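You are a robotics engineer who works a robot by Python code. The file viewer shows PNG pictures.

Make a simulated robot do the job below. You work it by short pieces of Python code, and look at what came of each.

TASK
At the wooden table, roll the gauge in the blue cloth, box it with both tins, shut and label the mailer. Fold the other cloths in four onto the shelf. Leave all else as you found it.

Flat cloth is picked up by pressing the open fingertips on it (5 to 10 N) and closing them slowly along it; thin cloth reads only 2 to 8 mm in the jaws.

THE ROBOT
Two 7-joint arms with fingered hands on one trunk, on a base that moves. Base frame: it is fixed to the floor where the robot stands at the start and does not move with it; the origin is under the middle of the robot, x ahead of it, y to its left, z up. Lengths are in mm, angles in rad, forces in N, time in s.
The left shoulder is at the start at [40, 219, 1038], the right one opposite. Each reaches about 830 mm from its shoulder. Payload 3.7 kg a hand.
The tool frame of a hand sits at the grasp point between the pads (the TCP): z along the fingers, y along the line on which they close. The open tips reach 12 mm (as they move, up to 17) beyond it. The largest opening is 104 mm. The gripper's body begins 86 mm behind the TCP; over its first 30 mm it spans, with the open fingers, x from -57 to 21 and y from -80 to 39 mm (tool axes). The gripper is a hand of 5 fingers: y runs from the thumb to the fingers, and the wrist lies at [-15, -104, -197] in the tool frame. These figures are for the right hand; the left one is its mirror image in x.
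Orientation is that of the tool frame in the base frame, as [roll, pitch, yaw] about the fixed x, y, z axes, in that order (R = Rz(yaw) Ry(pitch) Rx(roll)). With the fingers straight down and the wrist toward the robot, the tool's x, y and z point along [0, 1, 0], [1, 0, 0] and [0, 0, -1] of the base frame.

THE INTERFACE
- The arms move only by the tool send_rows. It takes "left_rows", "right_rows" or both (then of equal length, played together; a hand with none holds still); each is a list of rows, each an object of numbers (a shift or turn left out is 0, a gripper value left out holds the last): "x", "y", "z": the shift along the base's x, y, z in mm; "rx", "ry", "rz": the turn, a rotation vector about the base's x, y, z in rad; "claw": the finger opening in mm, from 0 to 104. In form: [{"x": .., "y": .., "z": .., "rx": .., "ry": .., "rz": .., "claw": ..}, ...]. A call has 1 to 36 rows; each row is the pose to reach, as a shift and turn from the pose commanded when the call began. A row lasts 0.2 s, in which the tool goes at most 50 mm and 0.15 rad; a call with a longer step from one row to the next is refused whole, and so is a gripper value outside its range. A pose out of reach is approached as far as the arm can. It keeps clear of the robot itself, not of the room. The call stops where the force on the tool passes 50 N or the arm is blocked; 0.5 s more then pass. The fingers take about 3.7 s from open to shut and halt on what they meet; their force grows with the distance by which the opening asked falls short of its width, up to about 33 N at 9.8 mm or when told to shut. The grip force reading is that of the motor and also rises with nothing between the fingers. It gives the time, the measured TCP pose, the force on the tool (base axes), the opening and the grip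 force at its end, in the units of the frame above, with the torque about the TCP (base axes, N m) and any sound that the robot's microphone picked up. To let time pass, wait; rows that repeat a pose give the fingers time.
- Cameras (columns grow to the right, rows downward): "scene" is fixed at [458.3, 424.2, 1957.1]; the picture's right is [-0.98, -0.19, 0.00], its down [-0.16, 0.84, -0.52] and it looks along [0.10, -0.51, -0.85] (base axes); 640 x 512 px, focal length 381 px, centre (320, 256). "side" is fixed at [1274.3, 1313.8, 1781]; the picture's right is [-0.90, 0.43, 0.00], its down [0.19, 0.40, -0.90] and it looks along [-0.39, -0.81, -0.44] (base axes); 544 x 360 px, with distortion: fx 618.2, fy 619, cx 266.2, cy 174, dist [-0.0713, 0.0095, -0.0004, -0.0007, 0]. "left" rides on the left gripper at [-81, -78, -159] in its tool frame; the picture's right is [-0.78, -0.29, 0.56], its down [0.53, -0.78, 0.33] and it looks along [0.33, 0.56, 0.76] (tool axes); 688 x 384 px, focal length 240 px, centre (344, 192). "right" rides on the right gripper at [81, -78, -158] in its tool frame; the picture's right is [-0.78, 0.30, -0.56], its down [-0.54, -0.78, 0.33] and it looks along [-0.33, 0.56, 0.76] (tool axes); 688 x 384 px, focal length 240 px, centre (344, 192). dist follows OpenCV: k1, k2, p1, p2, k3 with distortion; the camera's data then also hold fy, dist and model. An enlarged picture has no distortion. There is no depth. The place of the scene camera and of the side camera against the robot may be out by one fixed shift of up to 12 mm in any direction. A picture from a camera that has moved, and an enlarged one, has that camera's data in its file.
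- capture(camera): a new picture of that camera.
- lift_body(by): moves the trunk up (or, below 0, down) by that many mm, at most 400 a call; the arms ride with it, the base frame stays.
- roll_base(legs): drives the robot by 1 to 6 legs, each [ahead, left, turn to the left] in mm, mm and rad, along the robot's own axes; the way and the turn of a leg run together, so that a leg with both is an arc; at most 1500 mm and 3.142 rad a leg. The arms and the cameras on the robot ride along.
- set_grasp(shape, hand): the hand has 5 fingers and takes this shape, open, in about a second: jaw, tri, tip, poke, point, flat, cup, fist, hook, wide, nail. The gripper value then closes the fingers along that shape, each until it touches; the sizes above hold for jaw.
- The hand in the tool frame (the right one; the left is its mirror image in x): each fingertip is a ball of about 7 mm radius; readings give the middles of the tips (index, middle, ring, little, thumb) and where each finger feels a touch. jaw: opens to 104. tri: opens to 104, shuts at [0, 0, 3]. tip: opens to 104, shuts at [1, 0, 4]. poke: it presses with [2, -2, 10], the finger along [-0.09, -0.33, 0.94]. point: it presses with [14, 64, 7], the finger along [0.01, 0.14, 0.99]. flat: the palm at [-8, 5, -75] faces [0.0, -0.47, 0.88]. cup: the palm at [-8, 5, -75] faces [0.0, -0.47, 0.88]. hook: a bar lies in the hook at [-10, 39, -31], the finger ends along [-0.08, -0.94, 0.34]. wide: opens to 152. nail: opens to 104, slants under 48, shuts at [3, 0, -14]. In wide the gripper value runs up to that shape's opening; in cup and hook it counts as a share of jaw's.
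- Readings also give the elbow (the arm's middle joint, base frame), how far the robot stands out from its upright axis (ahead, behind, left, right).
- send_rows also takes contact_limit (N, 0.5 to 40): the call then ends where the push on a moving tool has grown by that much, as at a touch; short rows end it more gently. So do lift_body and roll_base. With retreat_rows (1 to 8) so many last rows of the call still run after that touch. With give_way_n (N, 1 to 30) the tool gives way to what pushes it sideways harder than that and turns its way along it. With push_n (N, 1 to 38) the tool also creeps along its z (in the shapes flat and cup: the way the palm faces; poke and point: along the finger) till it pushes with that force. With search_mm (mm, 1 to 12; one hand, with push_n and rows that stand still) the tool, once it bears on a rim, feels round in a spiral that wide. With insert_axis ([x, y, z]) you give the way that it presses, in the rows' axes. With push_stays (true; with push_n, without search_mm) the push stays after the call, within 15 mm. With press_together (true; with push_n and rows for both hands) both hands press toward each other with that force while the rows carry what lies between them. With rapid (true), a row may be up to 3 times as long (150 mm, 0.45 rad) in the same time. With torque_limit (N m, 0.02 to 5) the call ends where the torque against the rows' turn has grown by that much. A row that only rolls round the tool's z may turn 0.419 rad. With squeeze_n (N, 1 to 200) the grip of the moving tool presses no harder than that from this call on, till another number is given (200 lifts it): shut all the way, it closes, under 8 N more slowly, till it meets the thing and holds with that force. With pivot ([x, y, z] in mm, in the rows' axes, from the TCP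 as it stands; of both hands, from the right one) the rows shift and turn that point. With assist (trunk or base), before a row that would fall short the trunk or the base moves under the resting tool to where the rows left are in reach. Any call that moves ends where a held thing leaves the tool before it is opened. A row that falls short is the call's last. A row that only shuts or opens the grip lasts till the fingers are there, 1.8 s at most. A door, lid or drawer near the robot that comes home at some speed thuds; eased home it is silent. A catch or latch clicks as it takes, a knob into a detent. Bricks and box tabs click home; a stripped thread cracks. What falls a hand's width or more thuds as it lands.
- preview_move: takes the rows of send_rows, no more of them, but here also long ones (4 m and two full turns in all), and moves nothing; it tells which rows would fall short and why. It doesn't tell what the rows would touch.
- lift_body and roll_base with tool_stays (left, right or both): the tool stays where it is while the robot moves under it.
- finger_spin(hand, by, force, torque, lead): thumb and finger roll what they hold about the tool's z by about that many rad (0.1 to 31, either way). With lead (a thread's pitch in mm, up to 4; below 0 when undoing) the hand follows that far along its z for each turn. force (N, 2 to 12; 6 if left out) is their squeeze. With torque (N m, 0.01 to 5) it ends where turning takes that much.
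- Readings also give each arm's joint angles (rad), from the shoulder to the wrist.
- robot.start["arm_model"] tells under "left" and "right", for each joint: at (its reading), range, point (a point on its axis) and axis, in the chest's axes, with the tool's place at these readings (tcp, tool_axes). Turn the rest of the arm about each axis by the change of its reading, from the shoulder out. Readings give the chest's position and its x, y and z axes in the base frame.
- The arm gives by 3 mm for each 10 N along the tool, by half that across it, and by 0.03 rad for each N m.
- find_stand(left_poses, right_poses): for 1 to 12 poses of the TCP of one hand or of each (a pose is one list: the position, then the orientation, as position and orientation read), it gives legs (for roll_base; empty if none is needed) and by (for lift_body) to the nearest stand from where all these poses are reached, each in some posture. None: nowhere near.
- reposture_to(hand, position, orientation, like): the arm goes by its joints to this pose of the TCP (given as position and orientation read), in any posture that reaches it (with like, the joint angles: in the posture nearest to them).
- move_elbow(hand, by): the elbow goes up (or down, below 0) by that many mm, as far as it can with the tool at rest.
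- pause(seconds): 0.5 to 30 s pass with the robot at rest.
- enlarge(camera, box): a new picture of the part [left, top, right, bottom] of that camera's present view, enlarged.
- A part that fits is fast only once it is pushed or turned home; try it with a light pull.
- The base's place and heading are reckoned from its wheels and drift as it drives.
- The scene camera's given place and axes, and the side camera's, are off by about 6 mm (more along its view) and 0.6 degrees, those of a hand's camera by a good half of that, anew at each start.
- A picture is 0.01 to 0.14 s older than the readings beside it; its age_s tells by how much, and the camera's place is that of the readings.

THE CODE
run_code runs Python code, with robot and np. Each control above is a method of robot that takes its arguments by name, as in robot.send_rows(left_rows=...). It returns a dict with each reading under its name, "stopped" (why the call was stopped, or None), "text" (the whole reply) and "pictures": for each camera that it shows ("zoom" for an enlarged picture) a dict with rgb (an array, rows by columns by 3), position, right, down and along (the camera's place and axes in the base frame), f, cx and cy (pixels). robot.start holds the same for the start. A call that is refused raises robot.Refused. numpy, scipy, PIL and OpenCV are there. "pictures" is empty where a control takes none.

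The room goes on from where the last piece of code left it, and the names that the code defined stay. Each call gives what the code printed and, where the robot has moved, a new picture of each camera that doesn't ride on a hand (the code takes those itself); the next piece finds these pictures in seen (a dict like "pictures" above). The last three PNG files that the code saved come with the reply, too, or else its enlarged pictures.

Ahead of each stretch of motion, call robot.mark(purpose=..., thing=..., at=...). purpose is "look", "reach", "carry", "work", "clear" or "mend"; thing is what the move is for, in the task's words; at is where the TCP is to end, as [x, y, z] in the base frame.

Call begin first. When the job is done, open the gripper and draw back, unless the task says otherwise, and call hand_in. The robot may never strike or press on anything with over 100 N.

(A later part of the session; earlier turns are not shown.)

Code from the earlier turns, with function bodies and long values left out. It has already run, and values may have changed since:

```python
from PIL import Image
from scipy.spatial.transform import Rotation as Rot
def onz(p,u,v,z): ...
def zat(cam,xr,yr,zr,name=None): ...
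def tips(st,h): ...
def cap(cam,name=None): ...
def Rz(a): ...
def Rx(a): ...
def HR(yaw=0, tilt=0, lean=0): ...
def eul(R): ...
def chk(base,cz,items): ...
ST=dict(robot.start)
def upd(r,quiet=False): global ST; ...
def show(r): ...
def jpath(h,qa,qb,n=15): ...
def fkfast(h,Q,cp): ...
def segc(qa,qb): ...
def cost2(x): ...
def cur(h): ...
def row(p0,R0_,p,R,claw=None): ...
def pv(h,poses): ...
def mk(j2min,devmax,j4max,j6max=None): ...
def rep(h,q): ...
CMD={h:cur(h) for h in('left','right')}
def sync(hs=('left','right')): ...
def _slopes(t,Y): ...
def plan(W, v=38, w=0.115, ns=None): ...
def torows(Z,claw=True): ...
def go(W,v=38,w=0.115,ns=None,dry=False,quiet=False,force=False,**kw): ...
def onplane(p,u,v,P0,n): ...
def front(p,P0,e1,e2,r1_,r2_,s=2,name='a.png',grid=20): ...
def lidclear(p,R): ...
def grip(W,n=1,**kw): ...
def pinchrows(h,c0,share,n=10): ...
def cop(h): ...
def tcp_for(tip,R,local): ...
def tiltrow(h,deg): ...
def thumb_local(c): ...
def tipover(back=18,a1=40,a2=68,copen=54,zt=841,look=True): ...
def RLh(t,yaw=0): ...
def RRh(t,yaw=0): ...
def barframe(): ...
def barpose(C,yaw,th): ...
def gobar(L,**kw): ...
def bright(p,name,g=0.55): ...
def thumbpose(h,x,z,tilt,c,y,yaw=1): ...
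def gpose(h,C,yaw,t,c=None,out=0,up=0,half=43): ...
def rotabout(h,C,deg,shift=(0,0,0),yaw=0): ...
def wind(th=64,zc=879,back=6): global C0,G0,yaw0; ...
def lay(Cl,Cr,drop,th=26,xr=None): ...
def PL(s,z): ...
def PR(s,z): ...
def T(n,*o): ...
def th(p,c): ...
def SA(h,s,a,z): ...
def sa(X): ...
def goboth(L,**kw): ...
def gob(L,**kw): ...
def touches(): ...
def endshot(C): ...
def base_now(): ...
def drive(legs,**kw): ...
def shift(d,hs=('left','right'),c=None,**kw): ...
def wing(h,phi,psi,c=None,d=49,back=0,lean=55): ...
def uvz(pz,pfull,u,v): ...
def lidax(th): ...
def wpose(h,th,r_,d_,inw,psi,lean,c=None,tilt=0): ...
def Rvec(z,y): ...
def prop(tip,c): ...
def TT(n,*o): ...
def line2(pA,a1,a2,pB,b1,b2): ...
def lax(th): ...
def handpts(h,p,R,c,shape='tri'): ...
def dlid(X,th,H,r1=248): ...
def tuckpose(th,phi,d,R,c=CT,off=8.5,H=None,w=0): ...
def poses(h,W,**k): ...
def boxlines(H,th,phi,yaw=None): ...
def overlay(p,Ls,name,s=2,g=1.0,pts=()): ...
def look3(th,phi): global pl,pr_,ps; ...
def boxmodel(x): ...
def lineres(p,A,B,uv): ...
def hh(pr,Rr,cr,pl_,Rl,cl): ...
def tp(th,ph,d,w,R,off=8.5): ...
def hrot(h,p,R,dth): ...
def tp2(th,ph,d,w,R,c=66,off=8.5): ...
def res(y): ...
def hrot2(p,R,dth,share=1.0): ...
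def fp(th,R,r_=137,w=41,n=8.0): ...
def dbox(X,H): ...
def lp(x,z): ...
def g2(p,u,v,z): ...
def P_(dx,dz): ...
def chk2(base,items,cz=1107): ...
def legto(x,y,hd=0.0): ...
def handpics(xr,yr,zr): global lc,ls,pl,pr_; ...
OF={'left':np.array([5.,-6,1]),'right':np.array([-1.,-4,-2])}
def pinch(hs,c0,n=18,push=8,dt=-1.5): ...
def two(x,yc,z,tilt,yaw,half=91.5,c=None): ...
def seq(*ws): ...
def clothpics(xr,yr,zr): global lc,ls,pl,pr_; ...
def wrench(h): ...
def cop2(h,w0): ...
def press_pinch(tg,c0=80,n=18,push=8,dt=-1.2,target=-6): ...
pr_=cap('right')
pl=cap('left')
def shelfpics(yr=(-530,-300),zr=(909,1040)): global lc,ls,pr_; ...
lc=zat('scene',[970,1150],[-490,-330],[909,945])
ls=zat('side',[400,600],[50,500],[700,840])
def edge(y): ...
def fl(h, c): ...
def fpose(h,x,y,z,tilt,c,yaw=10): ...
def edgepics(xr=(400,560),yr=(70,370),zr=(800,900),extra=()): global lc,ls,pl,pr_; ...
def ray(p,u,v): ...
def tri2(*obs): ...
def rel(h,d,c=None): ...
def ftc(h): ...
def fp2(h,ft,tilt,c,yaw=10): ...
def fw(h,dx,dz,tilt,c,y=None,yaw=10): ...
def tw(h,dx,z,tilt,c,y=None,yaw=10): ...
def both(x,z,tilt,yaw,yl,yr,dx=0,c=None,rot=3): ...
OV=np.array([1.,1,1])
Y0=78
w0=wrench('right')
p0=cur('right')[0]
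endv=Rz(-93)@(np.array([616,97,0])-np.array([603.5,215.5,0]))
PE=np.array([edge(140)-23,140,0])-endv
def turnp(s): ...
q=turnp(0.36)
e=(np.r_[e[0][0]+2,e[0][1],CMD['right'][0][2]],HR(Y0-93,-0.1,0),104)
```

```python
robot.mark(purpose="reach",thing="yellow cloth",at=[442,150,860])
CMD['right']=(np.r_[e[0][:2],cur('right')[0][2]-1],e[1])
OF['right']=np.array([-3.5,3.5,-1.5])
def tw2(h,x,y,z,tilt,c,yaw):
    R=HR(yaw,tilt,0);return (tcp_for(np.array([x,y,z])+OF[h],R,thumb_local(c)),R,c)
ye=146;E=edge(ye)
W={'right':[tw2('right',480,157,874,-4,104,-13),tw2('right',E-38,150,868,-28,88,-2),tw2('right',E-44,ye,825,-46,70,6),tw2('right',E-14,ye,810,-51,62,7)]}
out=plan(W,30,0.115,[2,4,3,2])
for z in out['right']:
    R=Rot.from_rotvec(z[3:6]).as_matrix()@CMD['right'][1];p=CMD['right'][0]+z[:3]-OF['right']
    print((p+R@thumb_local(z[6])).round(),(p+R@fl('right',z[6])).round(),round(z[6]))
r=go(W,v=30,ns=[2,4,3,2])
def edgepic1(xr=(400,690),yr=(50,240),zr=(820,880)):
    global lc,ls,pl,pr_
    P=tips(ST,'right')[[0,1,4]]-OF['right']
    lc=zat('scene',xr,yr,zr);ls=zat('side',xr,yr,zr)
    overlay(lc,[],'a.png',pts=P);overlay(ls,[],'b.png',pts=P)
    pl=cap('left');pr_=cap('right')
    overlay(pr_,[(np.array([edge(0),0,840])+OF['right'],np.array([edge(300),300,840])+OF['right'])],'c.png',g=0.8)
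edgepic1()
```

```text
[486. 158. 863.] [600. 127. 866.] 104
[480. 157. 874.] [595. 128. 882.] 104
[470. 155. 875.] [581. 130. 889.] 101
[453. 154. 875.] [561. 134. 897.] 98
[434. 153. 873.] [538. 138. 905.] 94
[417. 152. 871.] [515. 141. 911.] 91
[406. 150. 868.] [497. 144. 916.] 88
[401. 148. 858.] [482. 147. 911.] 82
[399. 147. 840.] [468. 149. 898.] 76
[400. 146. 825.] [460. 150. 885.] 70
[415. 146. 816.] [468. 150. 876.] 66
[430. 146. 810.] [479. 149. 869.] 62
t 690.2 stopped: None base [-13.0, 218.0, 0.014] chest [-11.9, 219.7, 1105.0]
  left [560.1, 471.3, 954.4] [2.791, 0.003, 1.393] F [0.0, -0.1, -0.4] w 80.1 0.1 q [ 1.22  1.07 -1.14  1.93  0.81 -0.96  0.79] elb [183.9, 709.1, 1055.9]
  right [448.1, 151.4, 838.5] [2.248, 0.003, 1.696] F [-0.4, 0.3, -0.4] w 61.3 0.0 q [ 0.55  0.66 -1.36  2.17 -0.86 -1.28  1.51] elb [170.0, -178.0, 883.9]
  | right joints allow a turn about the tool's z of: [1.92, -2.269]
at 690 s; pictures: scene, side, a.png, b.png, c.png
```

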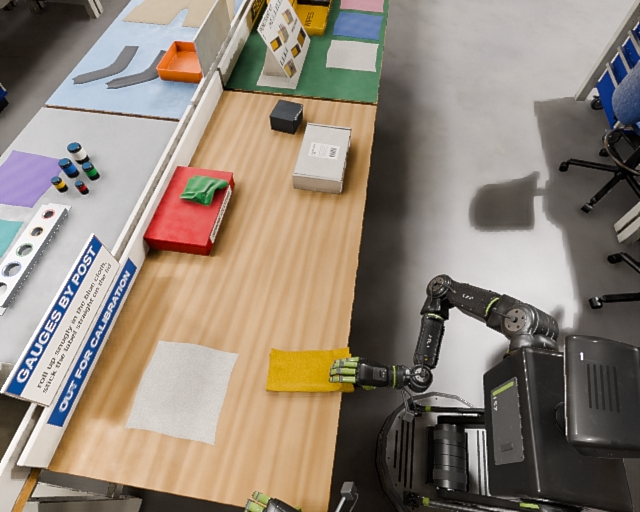

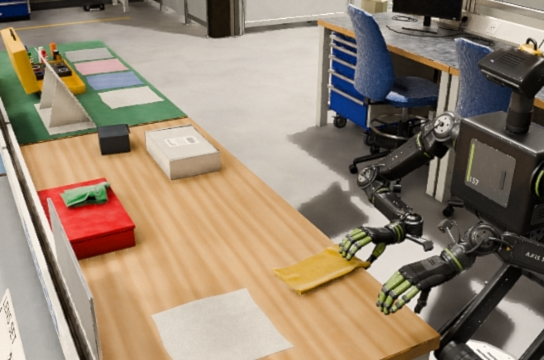

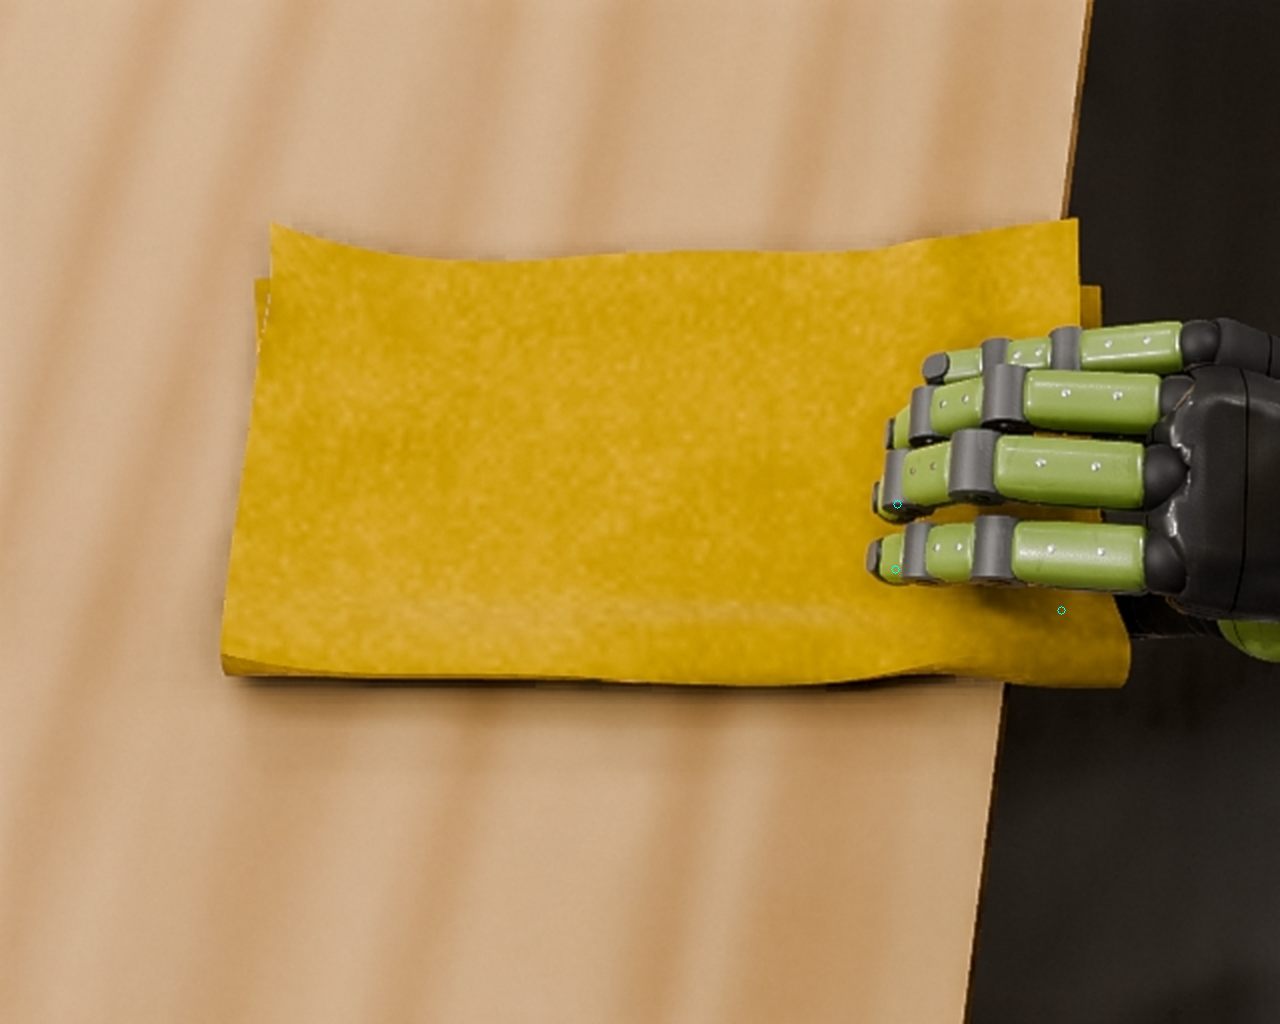

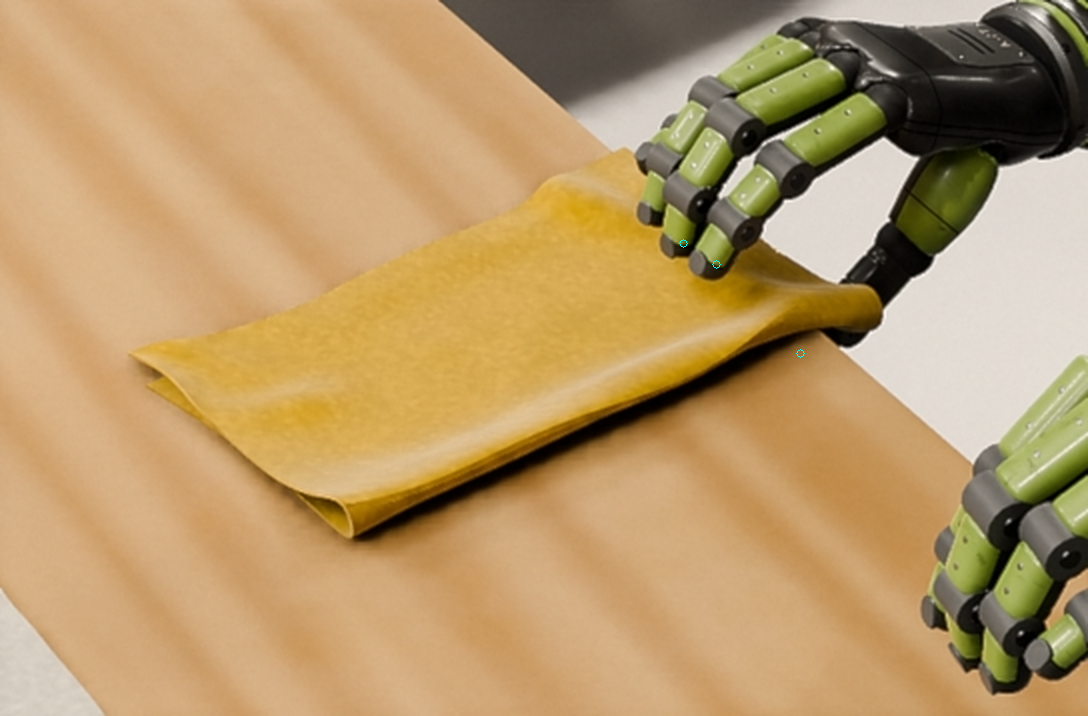

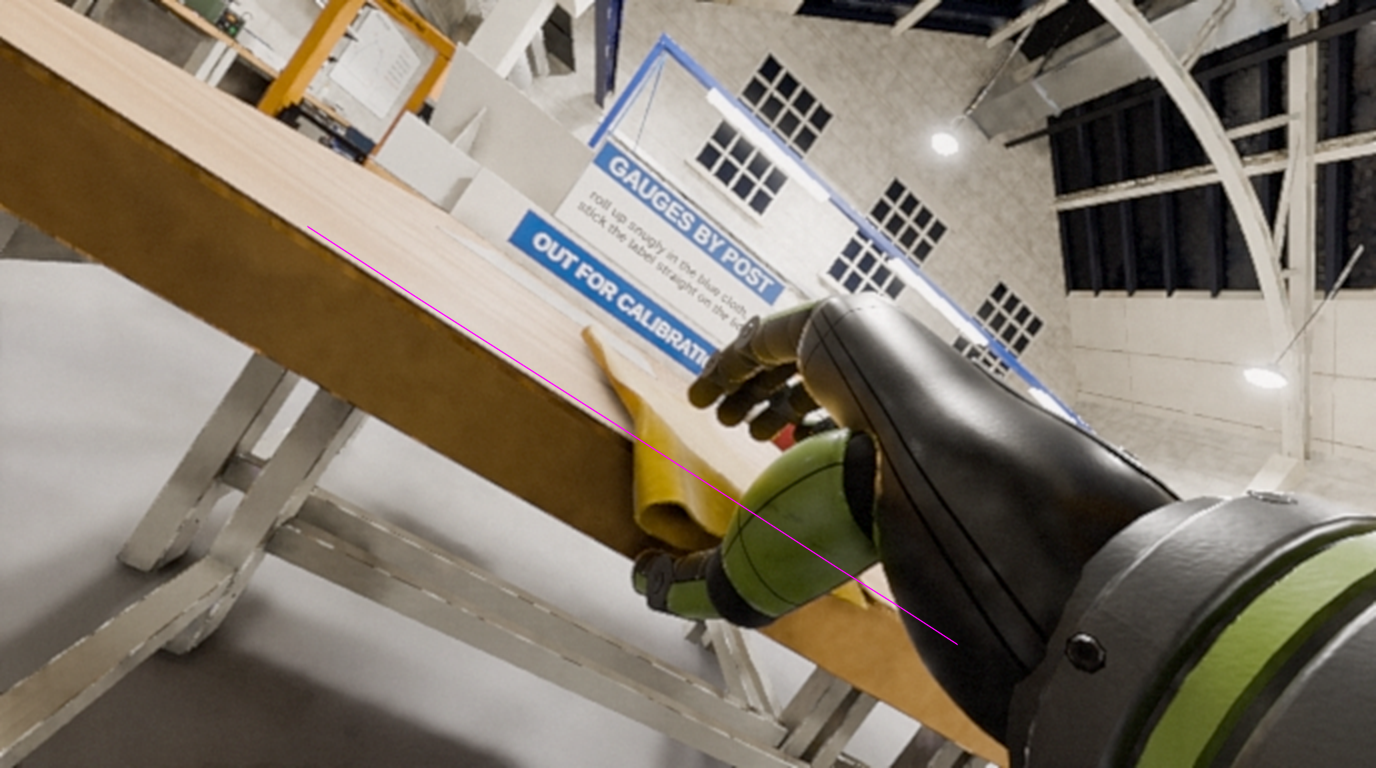

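```python
a=tw2('right',E-11,ye,843,-52,32,7)
W={'right':[tw2('right',E-12,ye,822,-51,52,7),a,(a[0]+np.array([4,0,1]),a[1],0),(a[0]+np.array([4,0,1]),a[1],0)]}
r=go(W,v=30,ns=[2,4,5,2])
print((tips(ST,'right')-OF['right']).round(1))
edgepic1()
```

```text
t 694.6 stopped: None base [-13.0, 218.0, 0.016] chest [-12.0, 219.6, 1104.2]
  left [560.0, 471.4, 954.4] [2.791, 0.003, 1.393] F [0.0, 0.0, -0.5] w 80.1 0.1 q [ 1.23  1.07 -1.14  1.93  0.82 -0.96  0.78] elb [183.9, 709.1, 1055.9]
  right [445.2, 149.8, 860.8] [2.227, 0.003, 1.694] F [-0.4, 0.2, -0.2] w 0.0 32.8 q [ 0.58  0.67 -1.36  2.23 -0.84 -1.31  1.48] elb [175.2, -181.1, 888.9]
  | left_mean force: [-0.03, 0.0, -0.52]
  | right_mean force: [-0.36, 0.25, -0.26]
  | right joints allow a turn about the tool's z of: [1.745, -2.269]
[[454.  153.1 861.7]
 [456.9 136.5 862.9]
 [452.3 118.9 862.5]
 [445.3 102.5 870.4]
 [446.9 146.3 853.2]]
at 695 s; pictures: scene, side, a.png, b.png, c.png
```

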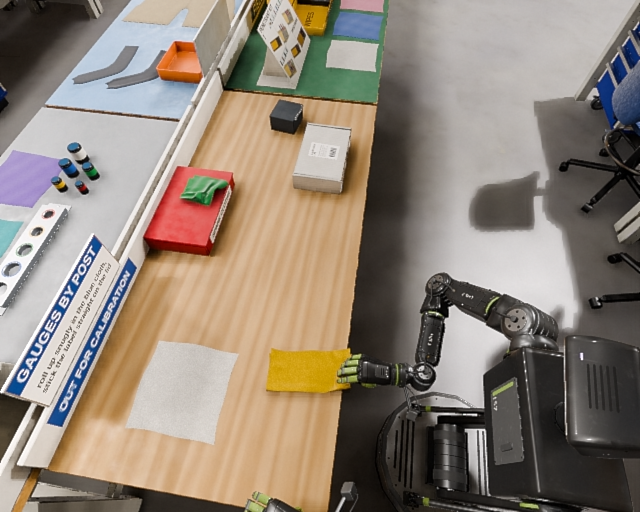

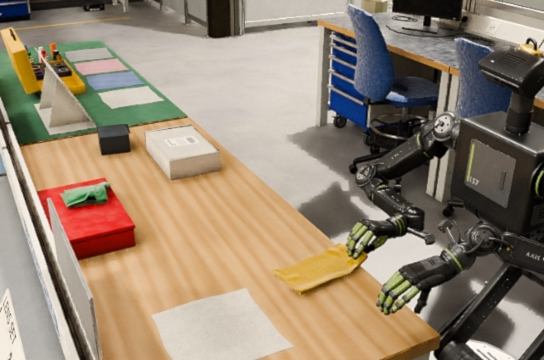

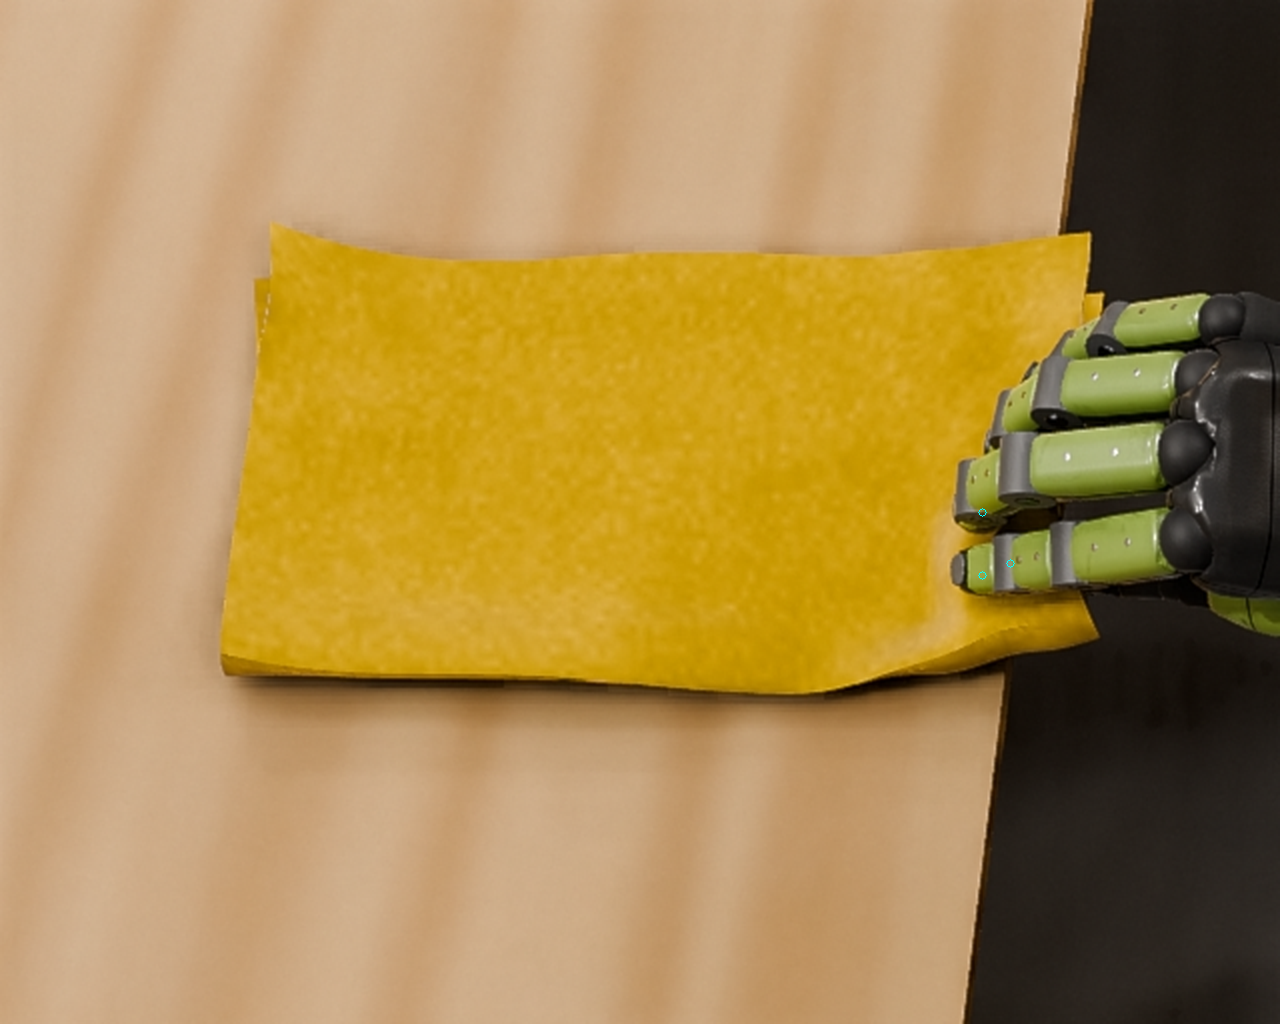

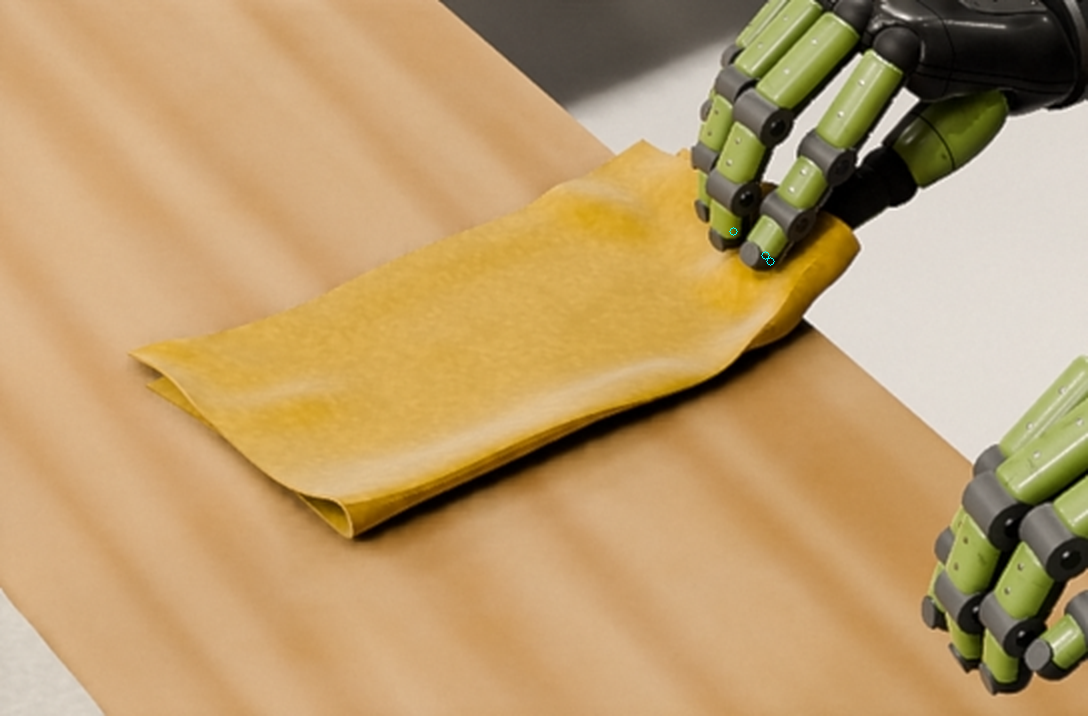

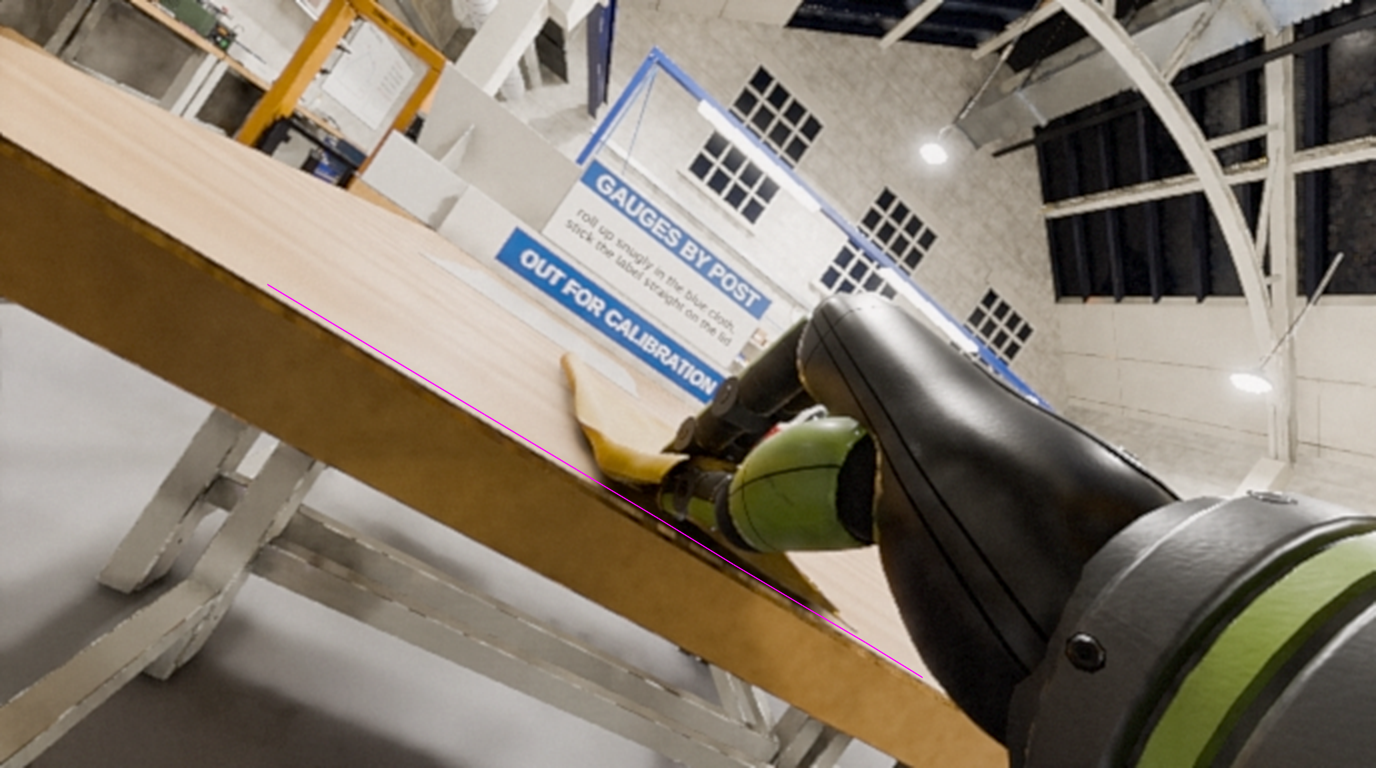

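```python
for n,(u,v,z) in dict(far_fold=(222,668,848),far_top=(271,224,844),far_bot=(255,279,841),far_mid=(243,470,843),near_fold=(1128,685,846),near_top=(1078,218,842),near_bot=(1101,287,841),near_mid=(1100,515,840)).items(): print(n,onz(lc,u/2,v/2,z).round())
print(cur('right')[0]-OF['right'],ST['right_touch'])
z=zat('left',[410,500],[90,200],[830,890]);overlay(z,[],'a.png',g=0.7)
z=zat('right',[420,480],[110,190],[835,880]);overlay(z,[],'b.png',g=0.6)
```

```text
far_fold [655. 214. 848.]
far_top [674.  89. 844.]
far_bot [675. 105. 841.]
far_mid [664. 160. 843.]
near_fold [410. 171. 846.]
near_top [443.  42. 842.]
near_bot [433.  61. 841.]
near_mid [424. 125. 840.]
[448.7 146.3 862.3] [[8.0, 0.0, 2.9], [-9.2, -0.2, 3.5], None, None, [-0.1, -0.4, 1.5]]
at 695 s; pictures: a.png, b.png
```

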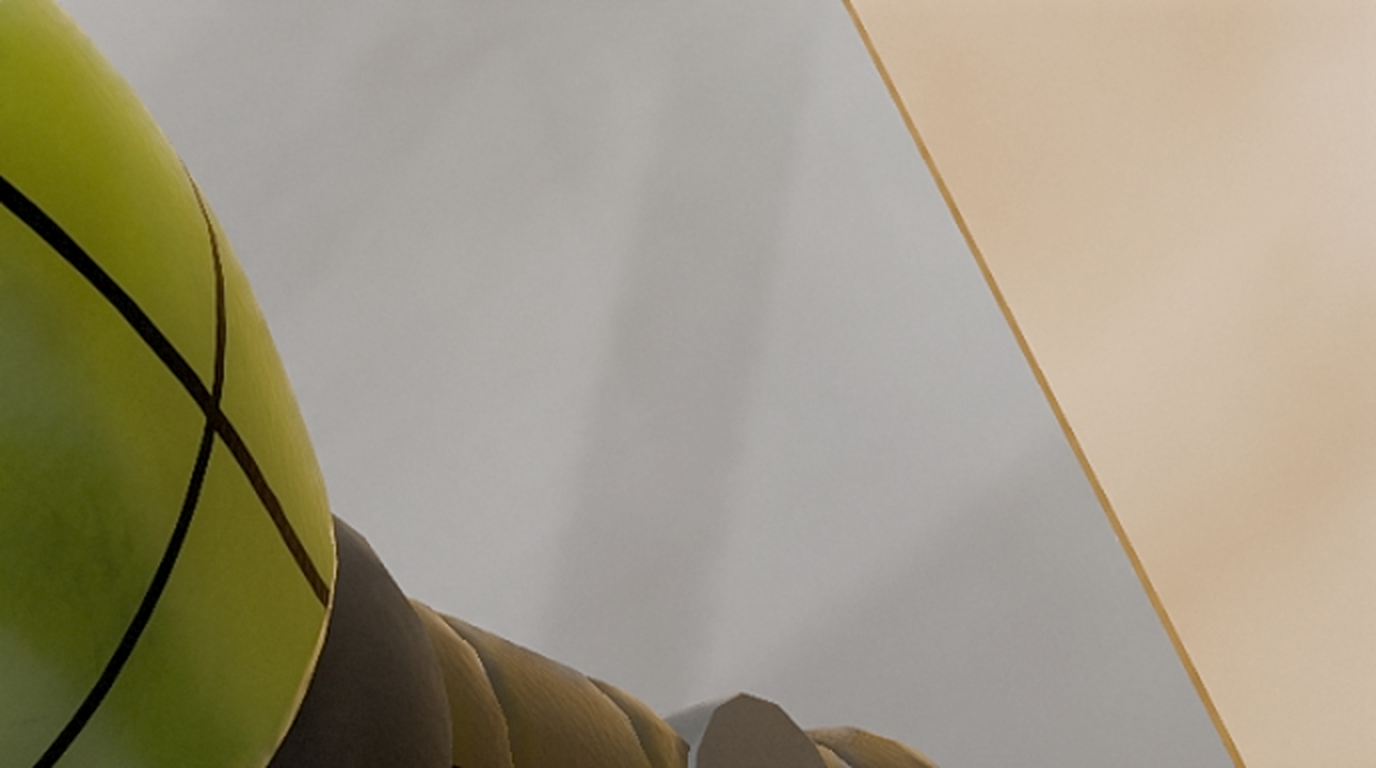

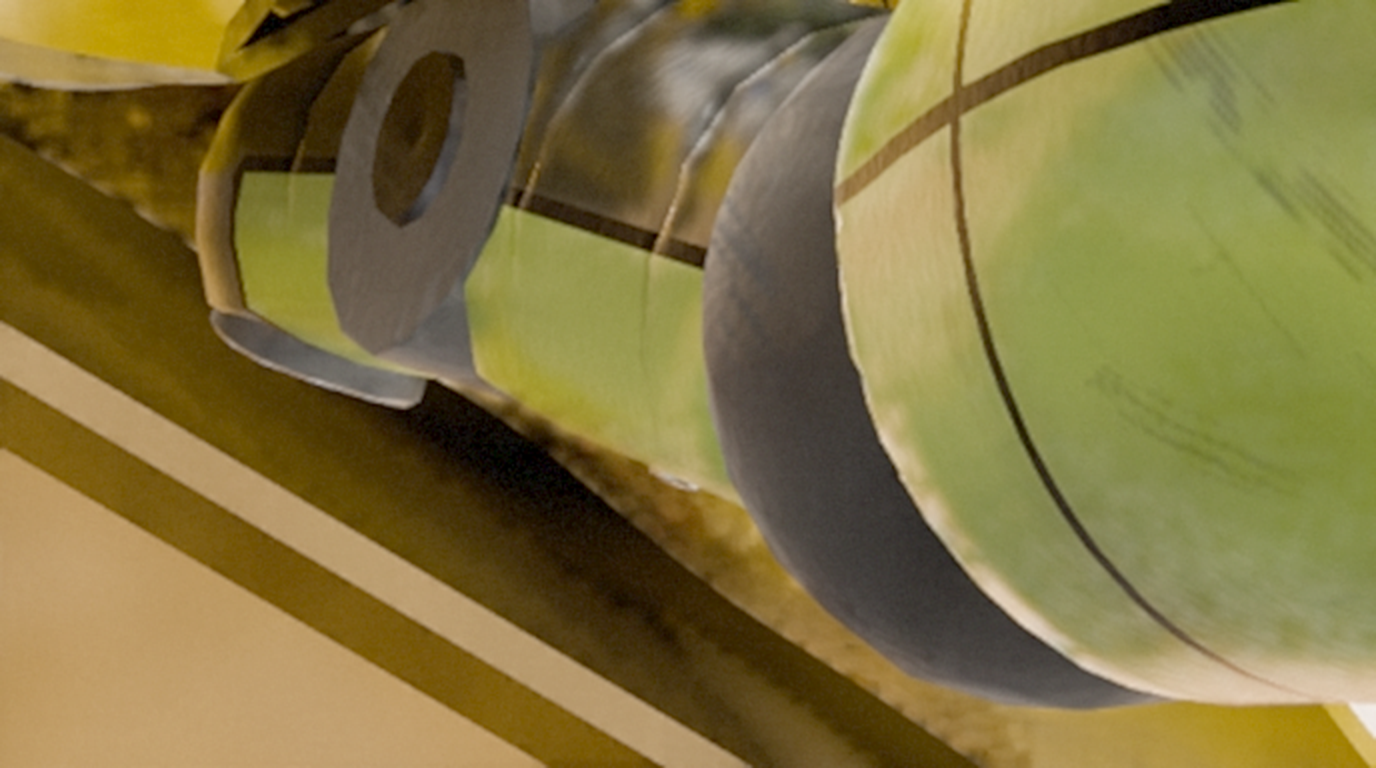

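```python
robot.mark(purpose="mend",thing="yellow cloth",at=[446,120,861])
ye=116;E=edge(ye)
a=tw2('right',E-11,ye,843,-52,32,11)
W={'right':[tw2('right',edge(146)-12,146,840,-52,30,7),tw2('right',E-14,134,818,-52,48,9),tw2('right',E-12,ye,820,-52,48,11),a]}
r=go(W,v=30,ns=[6,3,2,4])
print((tips(ST,'right')-OF['right']).round(1))
edgepic1(yr=(20,230))
```

```text
t 698.9 stopped: None base [-13.0, 218.0, 0.016] chest [-12.0, 219.3, 1104.7]
  left [560.2, 471.2, 954.4] [2.791, 0.003, 1.393] F [-0.1, -0.1, -0.3] w 80.1 0.1 q [ 1.23  1.07 -1.14  1.93  0.82 -0.96  0.78] elb [183.9, 709.1, 1055.9]
  right [442.5, 120.3, 859.4] [2.229, 0.005, 1.763] F [-0.2, 0.1, -0.5] w 33.0 0.0 q [ 0.58  0.83 -1.36  2.27 -0.84 -1.18  1.58] elb [158.1, -220.9, 917.1]
  | right joints allow a turn about the tool's z of: [1.92, -1.92]
[[461.4 126.4 877.1]
 [464.5 109.1 877.5]
 [465.4  92.6 879.3]
 [459.4  76.7 888.2]
 [433.9 114.3 839.7]]
at 699 s; pictures: scene, side, a.png, b.png, c.png
```

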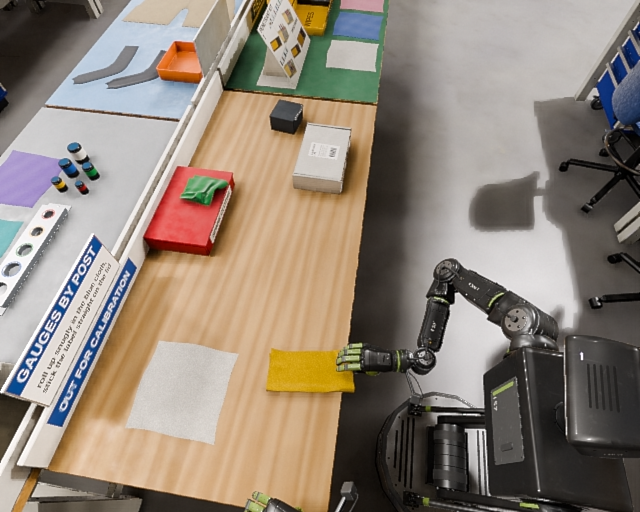

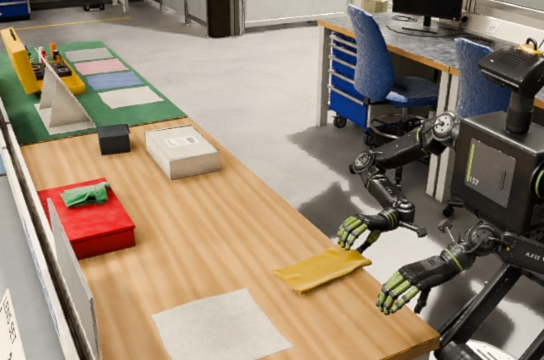

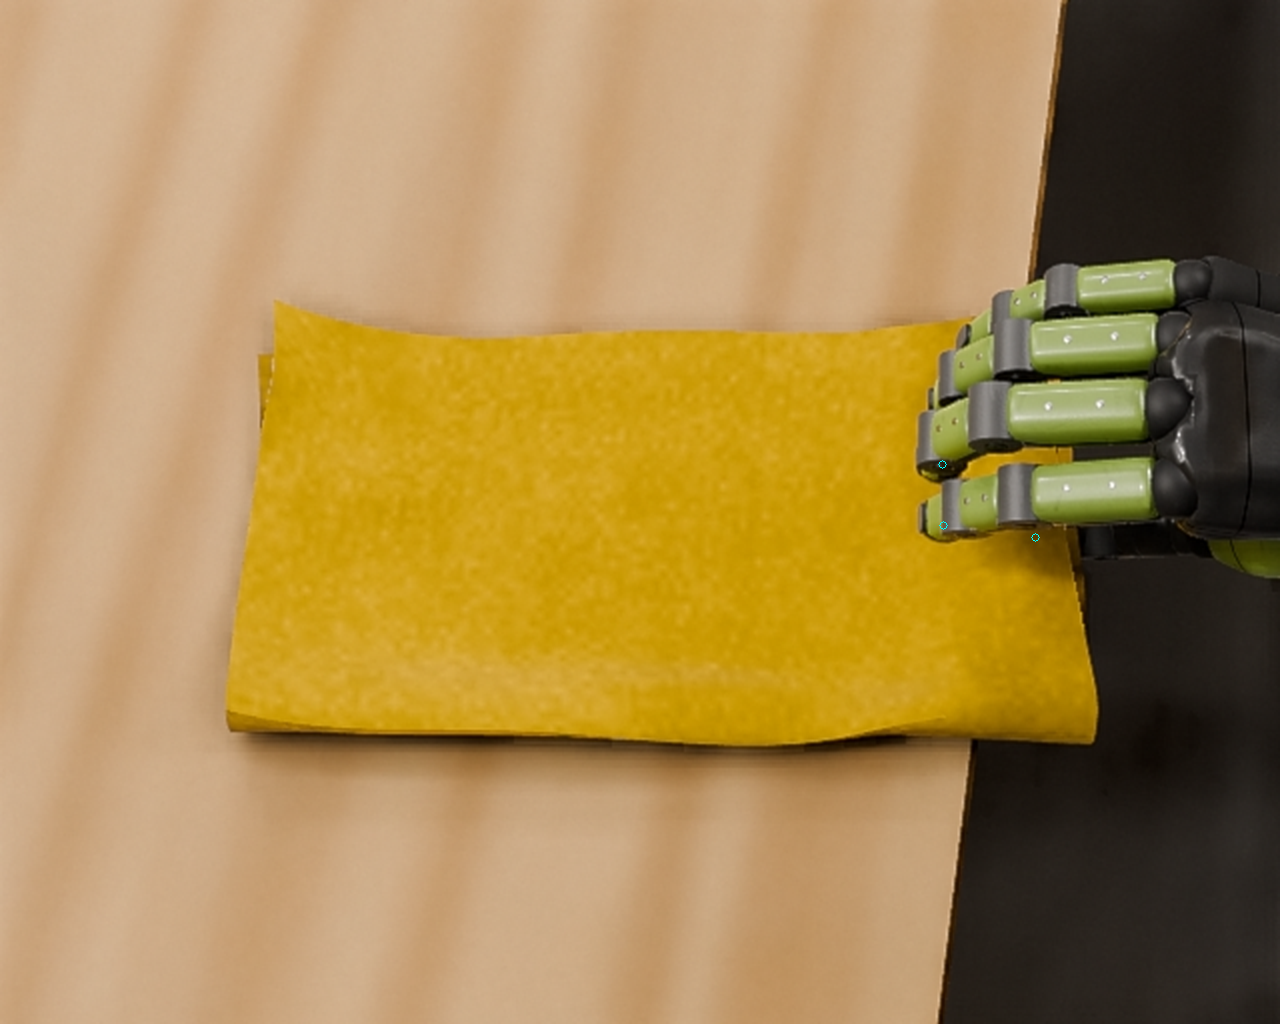

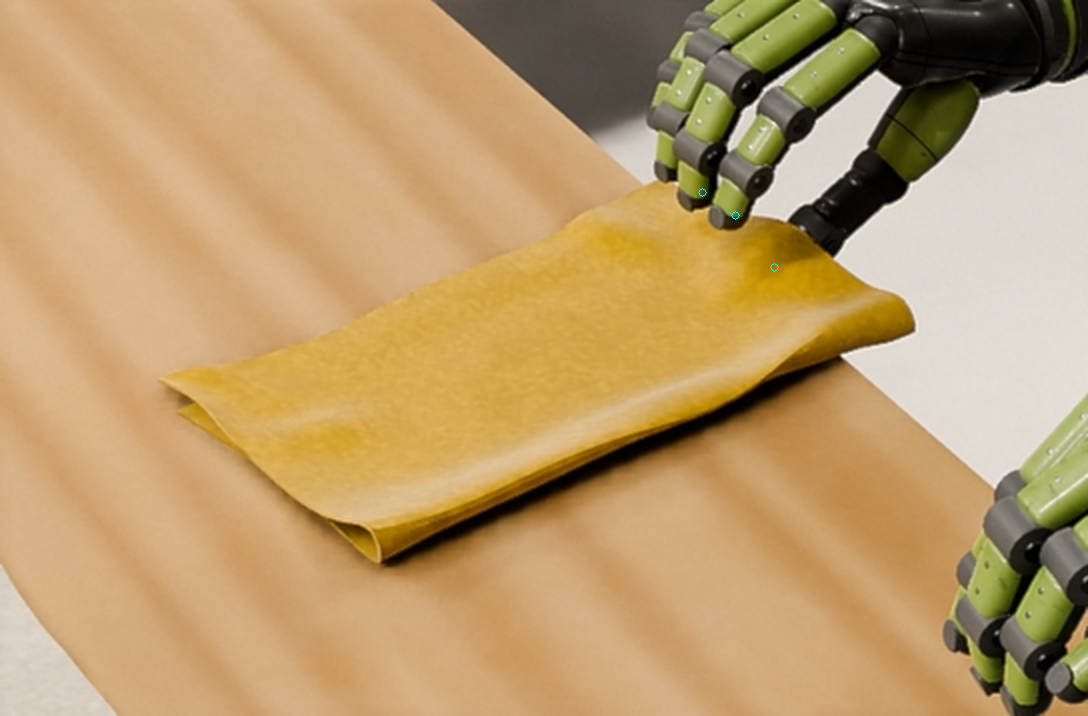

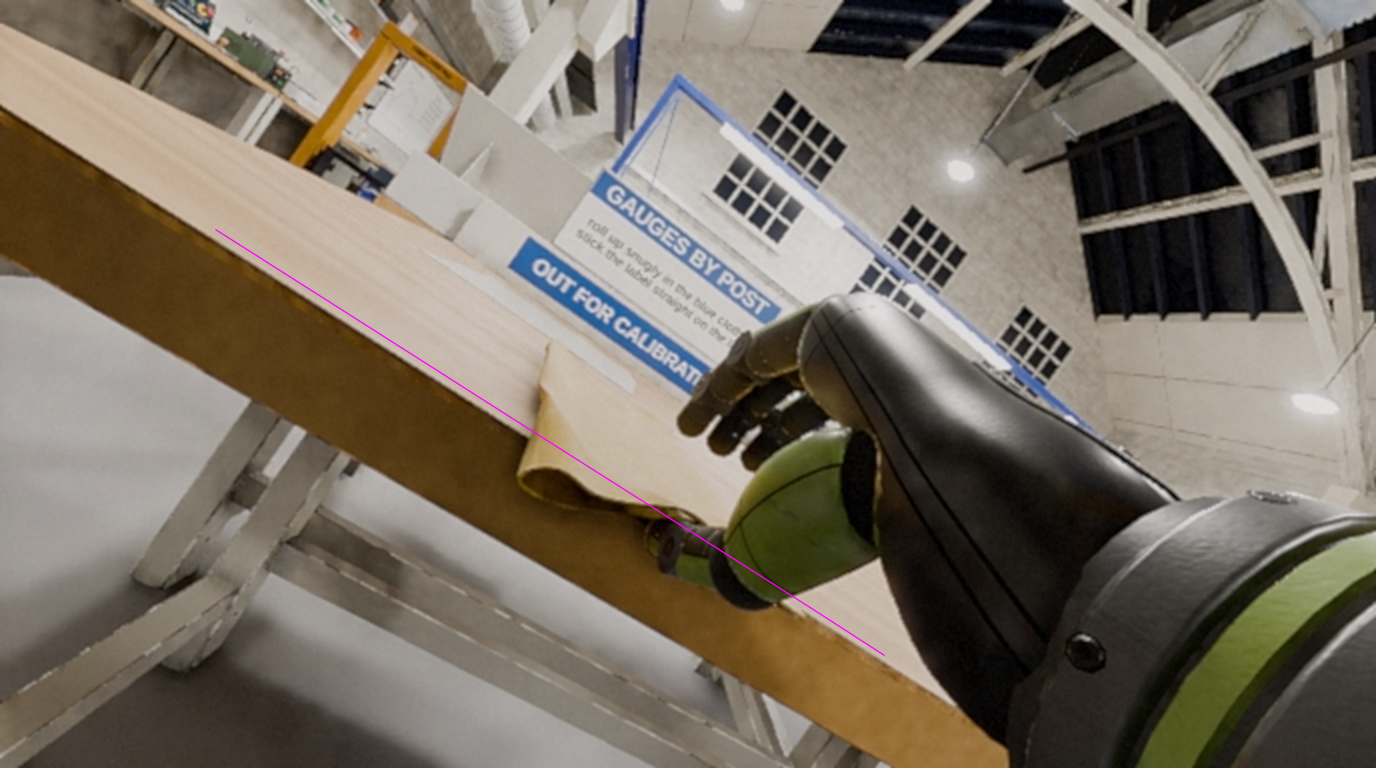

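```python
robot.mark(purpose="reach",thing="yellow cloth",at=[446,121,861])
q=(a[0]+np.array([4,0.7,2]),a[1],0)
r=go({'right':[q,q]},ns=[5,2])
print((tips(ST,'right')-OF['right']).round(1))
S=np.array([424,114.5,0]);u=np.array([np.cos(np.radians(10.8)),np.sin(np.radians(10.8)),0])
def arc(s,z,tilt,k,c=None): return (S+u*s+[0,0,z]+OF['right']*(1-k)+OV*k,HR(11,tilt,0),c)
robot.mark(purpose="work",thing="yellow cloth",at=[629,154,869])
W={'right':[arc(46,906,-40,0.2),arc(98,934,-22,0.5),arc(158,919,-3,0.8),arc(188,893,8,1)]}
r=go(W,v=16)
handpics([480,690],[50,230],[840,910])
overlay(pr_,[],'c.png')
```

```text
t 702.2 stopped: None base [-13.0, 218.0, 0.016] chest [-12.0, 219.3, 1104.7]
  left [560.0, 471.2, 954.5] [2.791, 0.003, 1.393] F [0.0, -0.1, -0.4] w 80.1 0.0 q [ 1.23  1.07 -1.14  1.93  0.81 -0.96  0.78] elb [183.9, 709.1, 1055.9]
  right [446.4, 121.2, 861.8] [2.227, 0.005, 1.763] F [-0.1, 0.4, -0.4] w 0.0 33.4 q [ 0.59  0.83 -1.35  2.26 -0.82 -1.18  1.57] elb [160.1, -220.1, 918.2]
  | left_mean force: [-0.1, -0.04, -0.34]
  | right_mean force: [-0.18, 0.42, -0.41]
  | right joints allow a turn about the tool's z of: [1.92, -1.92]
[[456.6 124.2 865.6]
 [455.6 104.7 861.8]
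 [455.   90.4 863.5]
 [449.9  74.5 872.4]
 [450.1 118.6 857.2]]
t 705.5 stopped: None base [-13.0, 218.0, 0.014] chest [-10.5, 220.3, 1105.7]
  left [560.1, 471.8, 954.3] [2.791, 0.003, 1.393] F [-0.1, -0.1, -0.4] w 80.1 0.0 q [ 1.22  1.08 -1.14  1.94  0.81 -0.96  0.79] elb [183.1, 709.8, 1057.1]
  right [609.6, 149.9, 892.6] [-3.006, 0.002, 1.768] F [-0.9, 0.7, 0.1] w 0.0 33.0 q [ 1.32  0.32 -1.13  1.24  0.92 -1.41  0.62] elb [327.8, -79.0, 1037.2]
  | right joints allow a turn about the tool's z of: [1.396, -1.222]
at 706 s; pictures: scene, side, a.png, b.png, c.png
```

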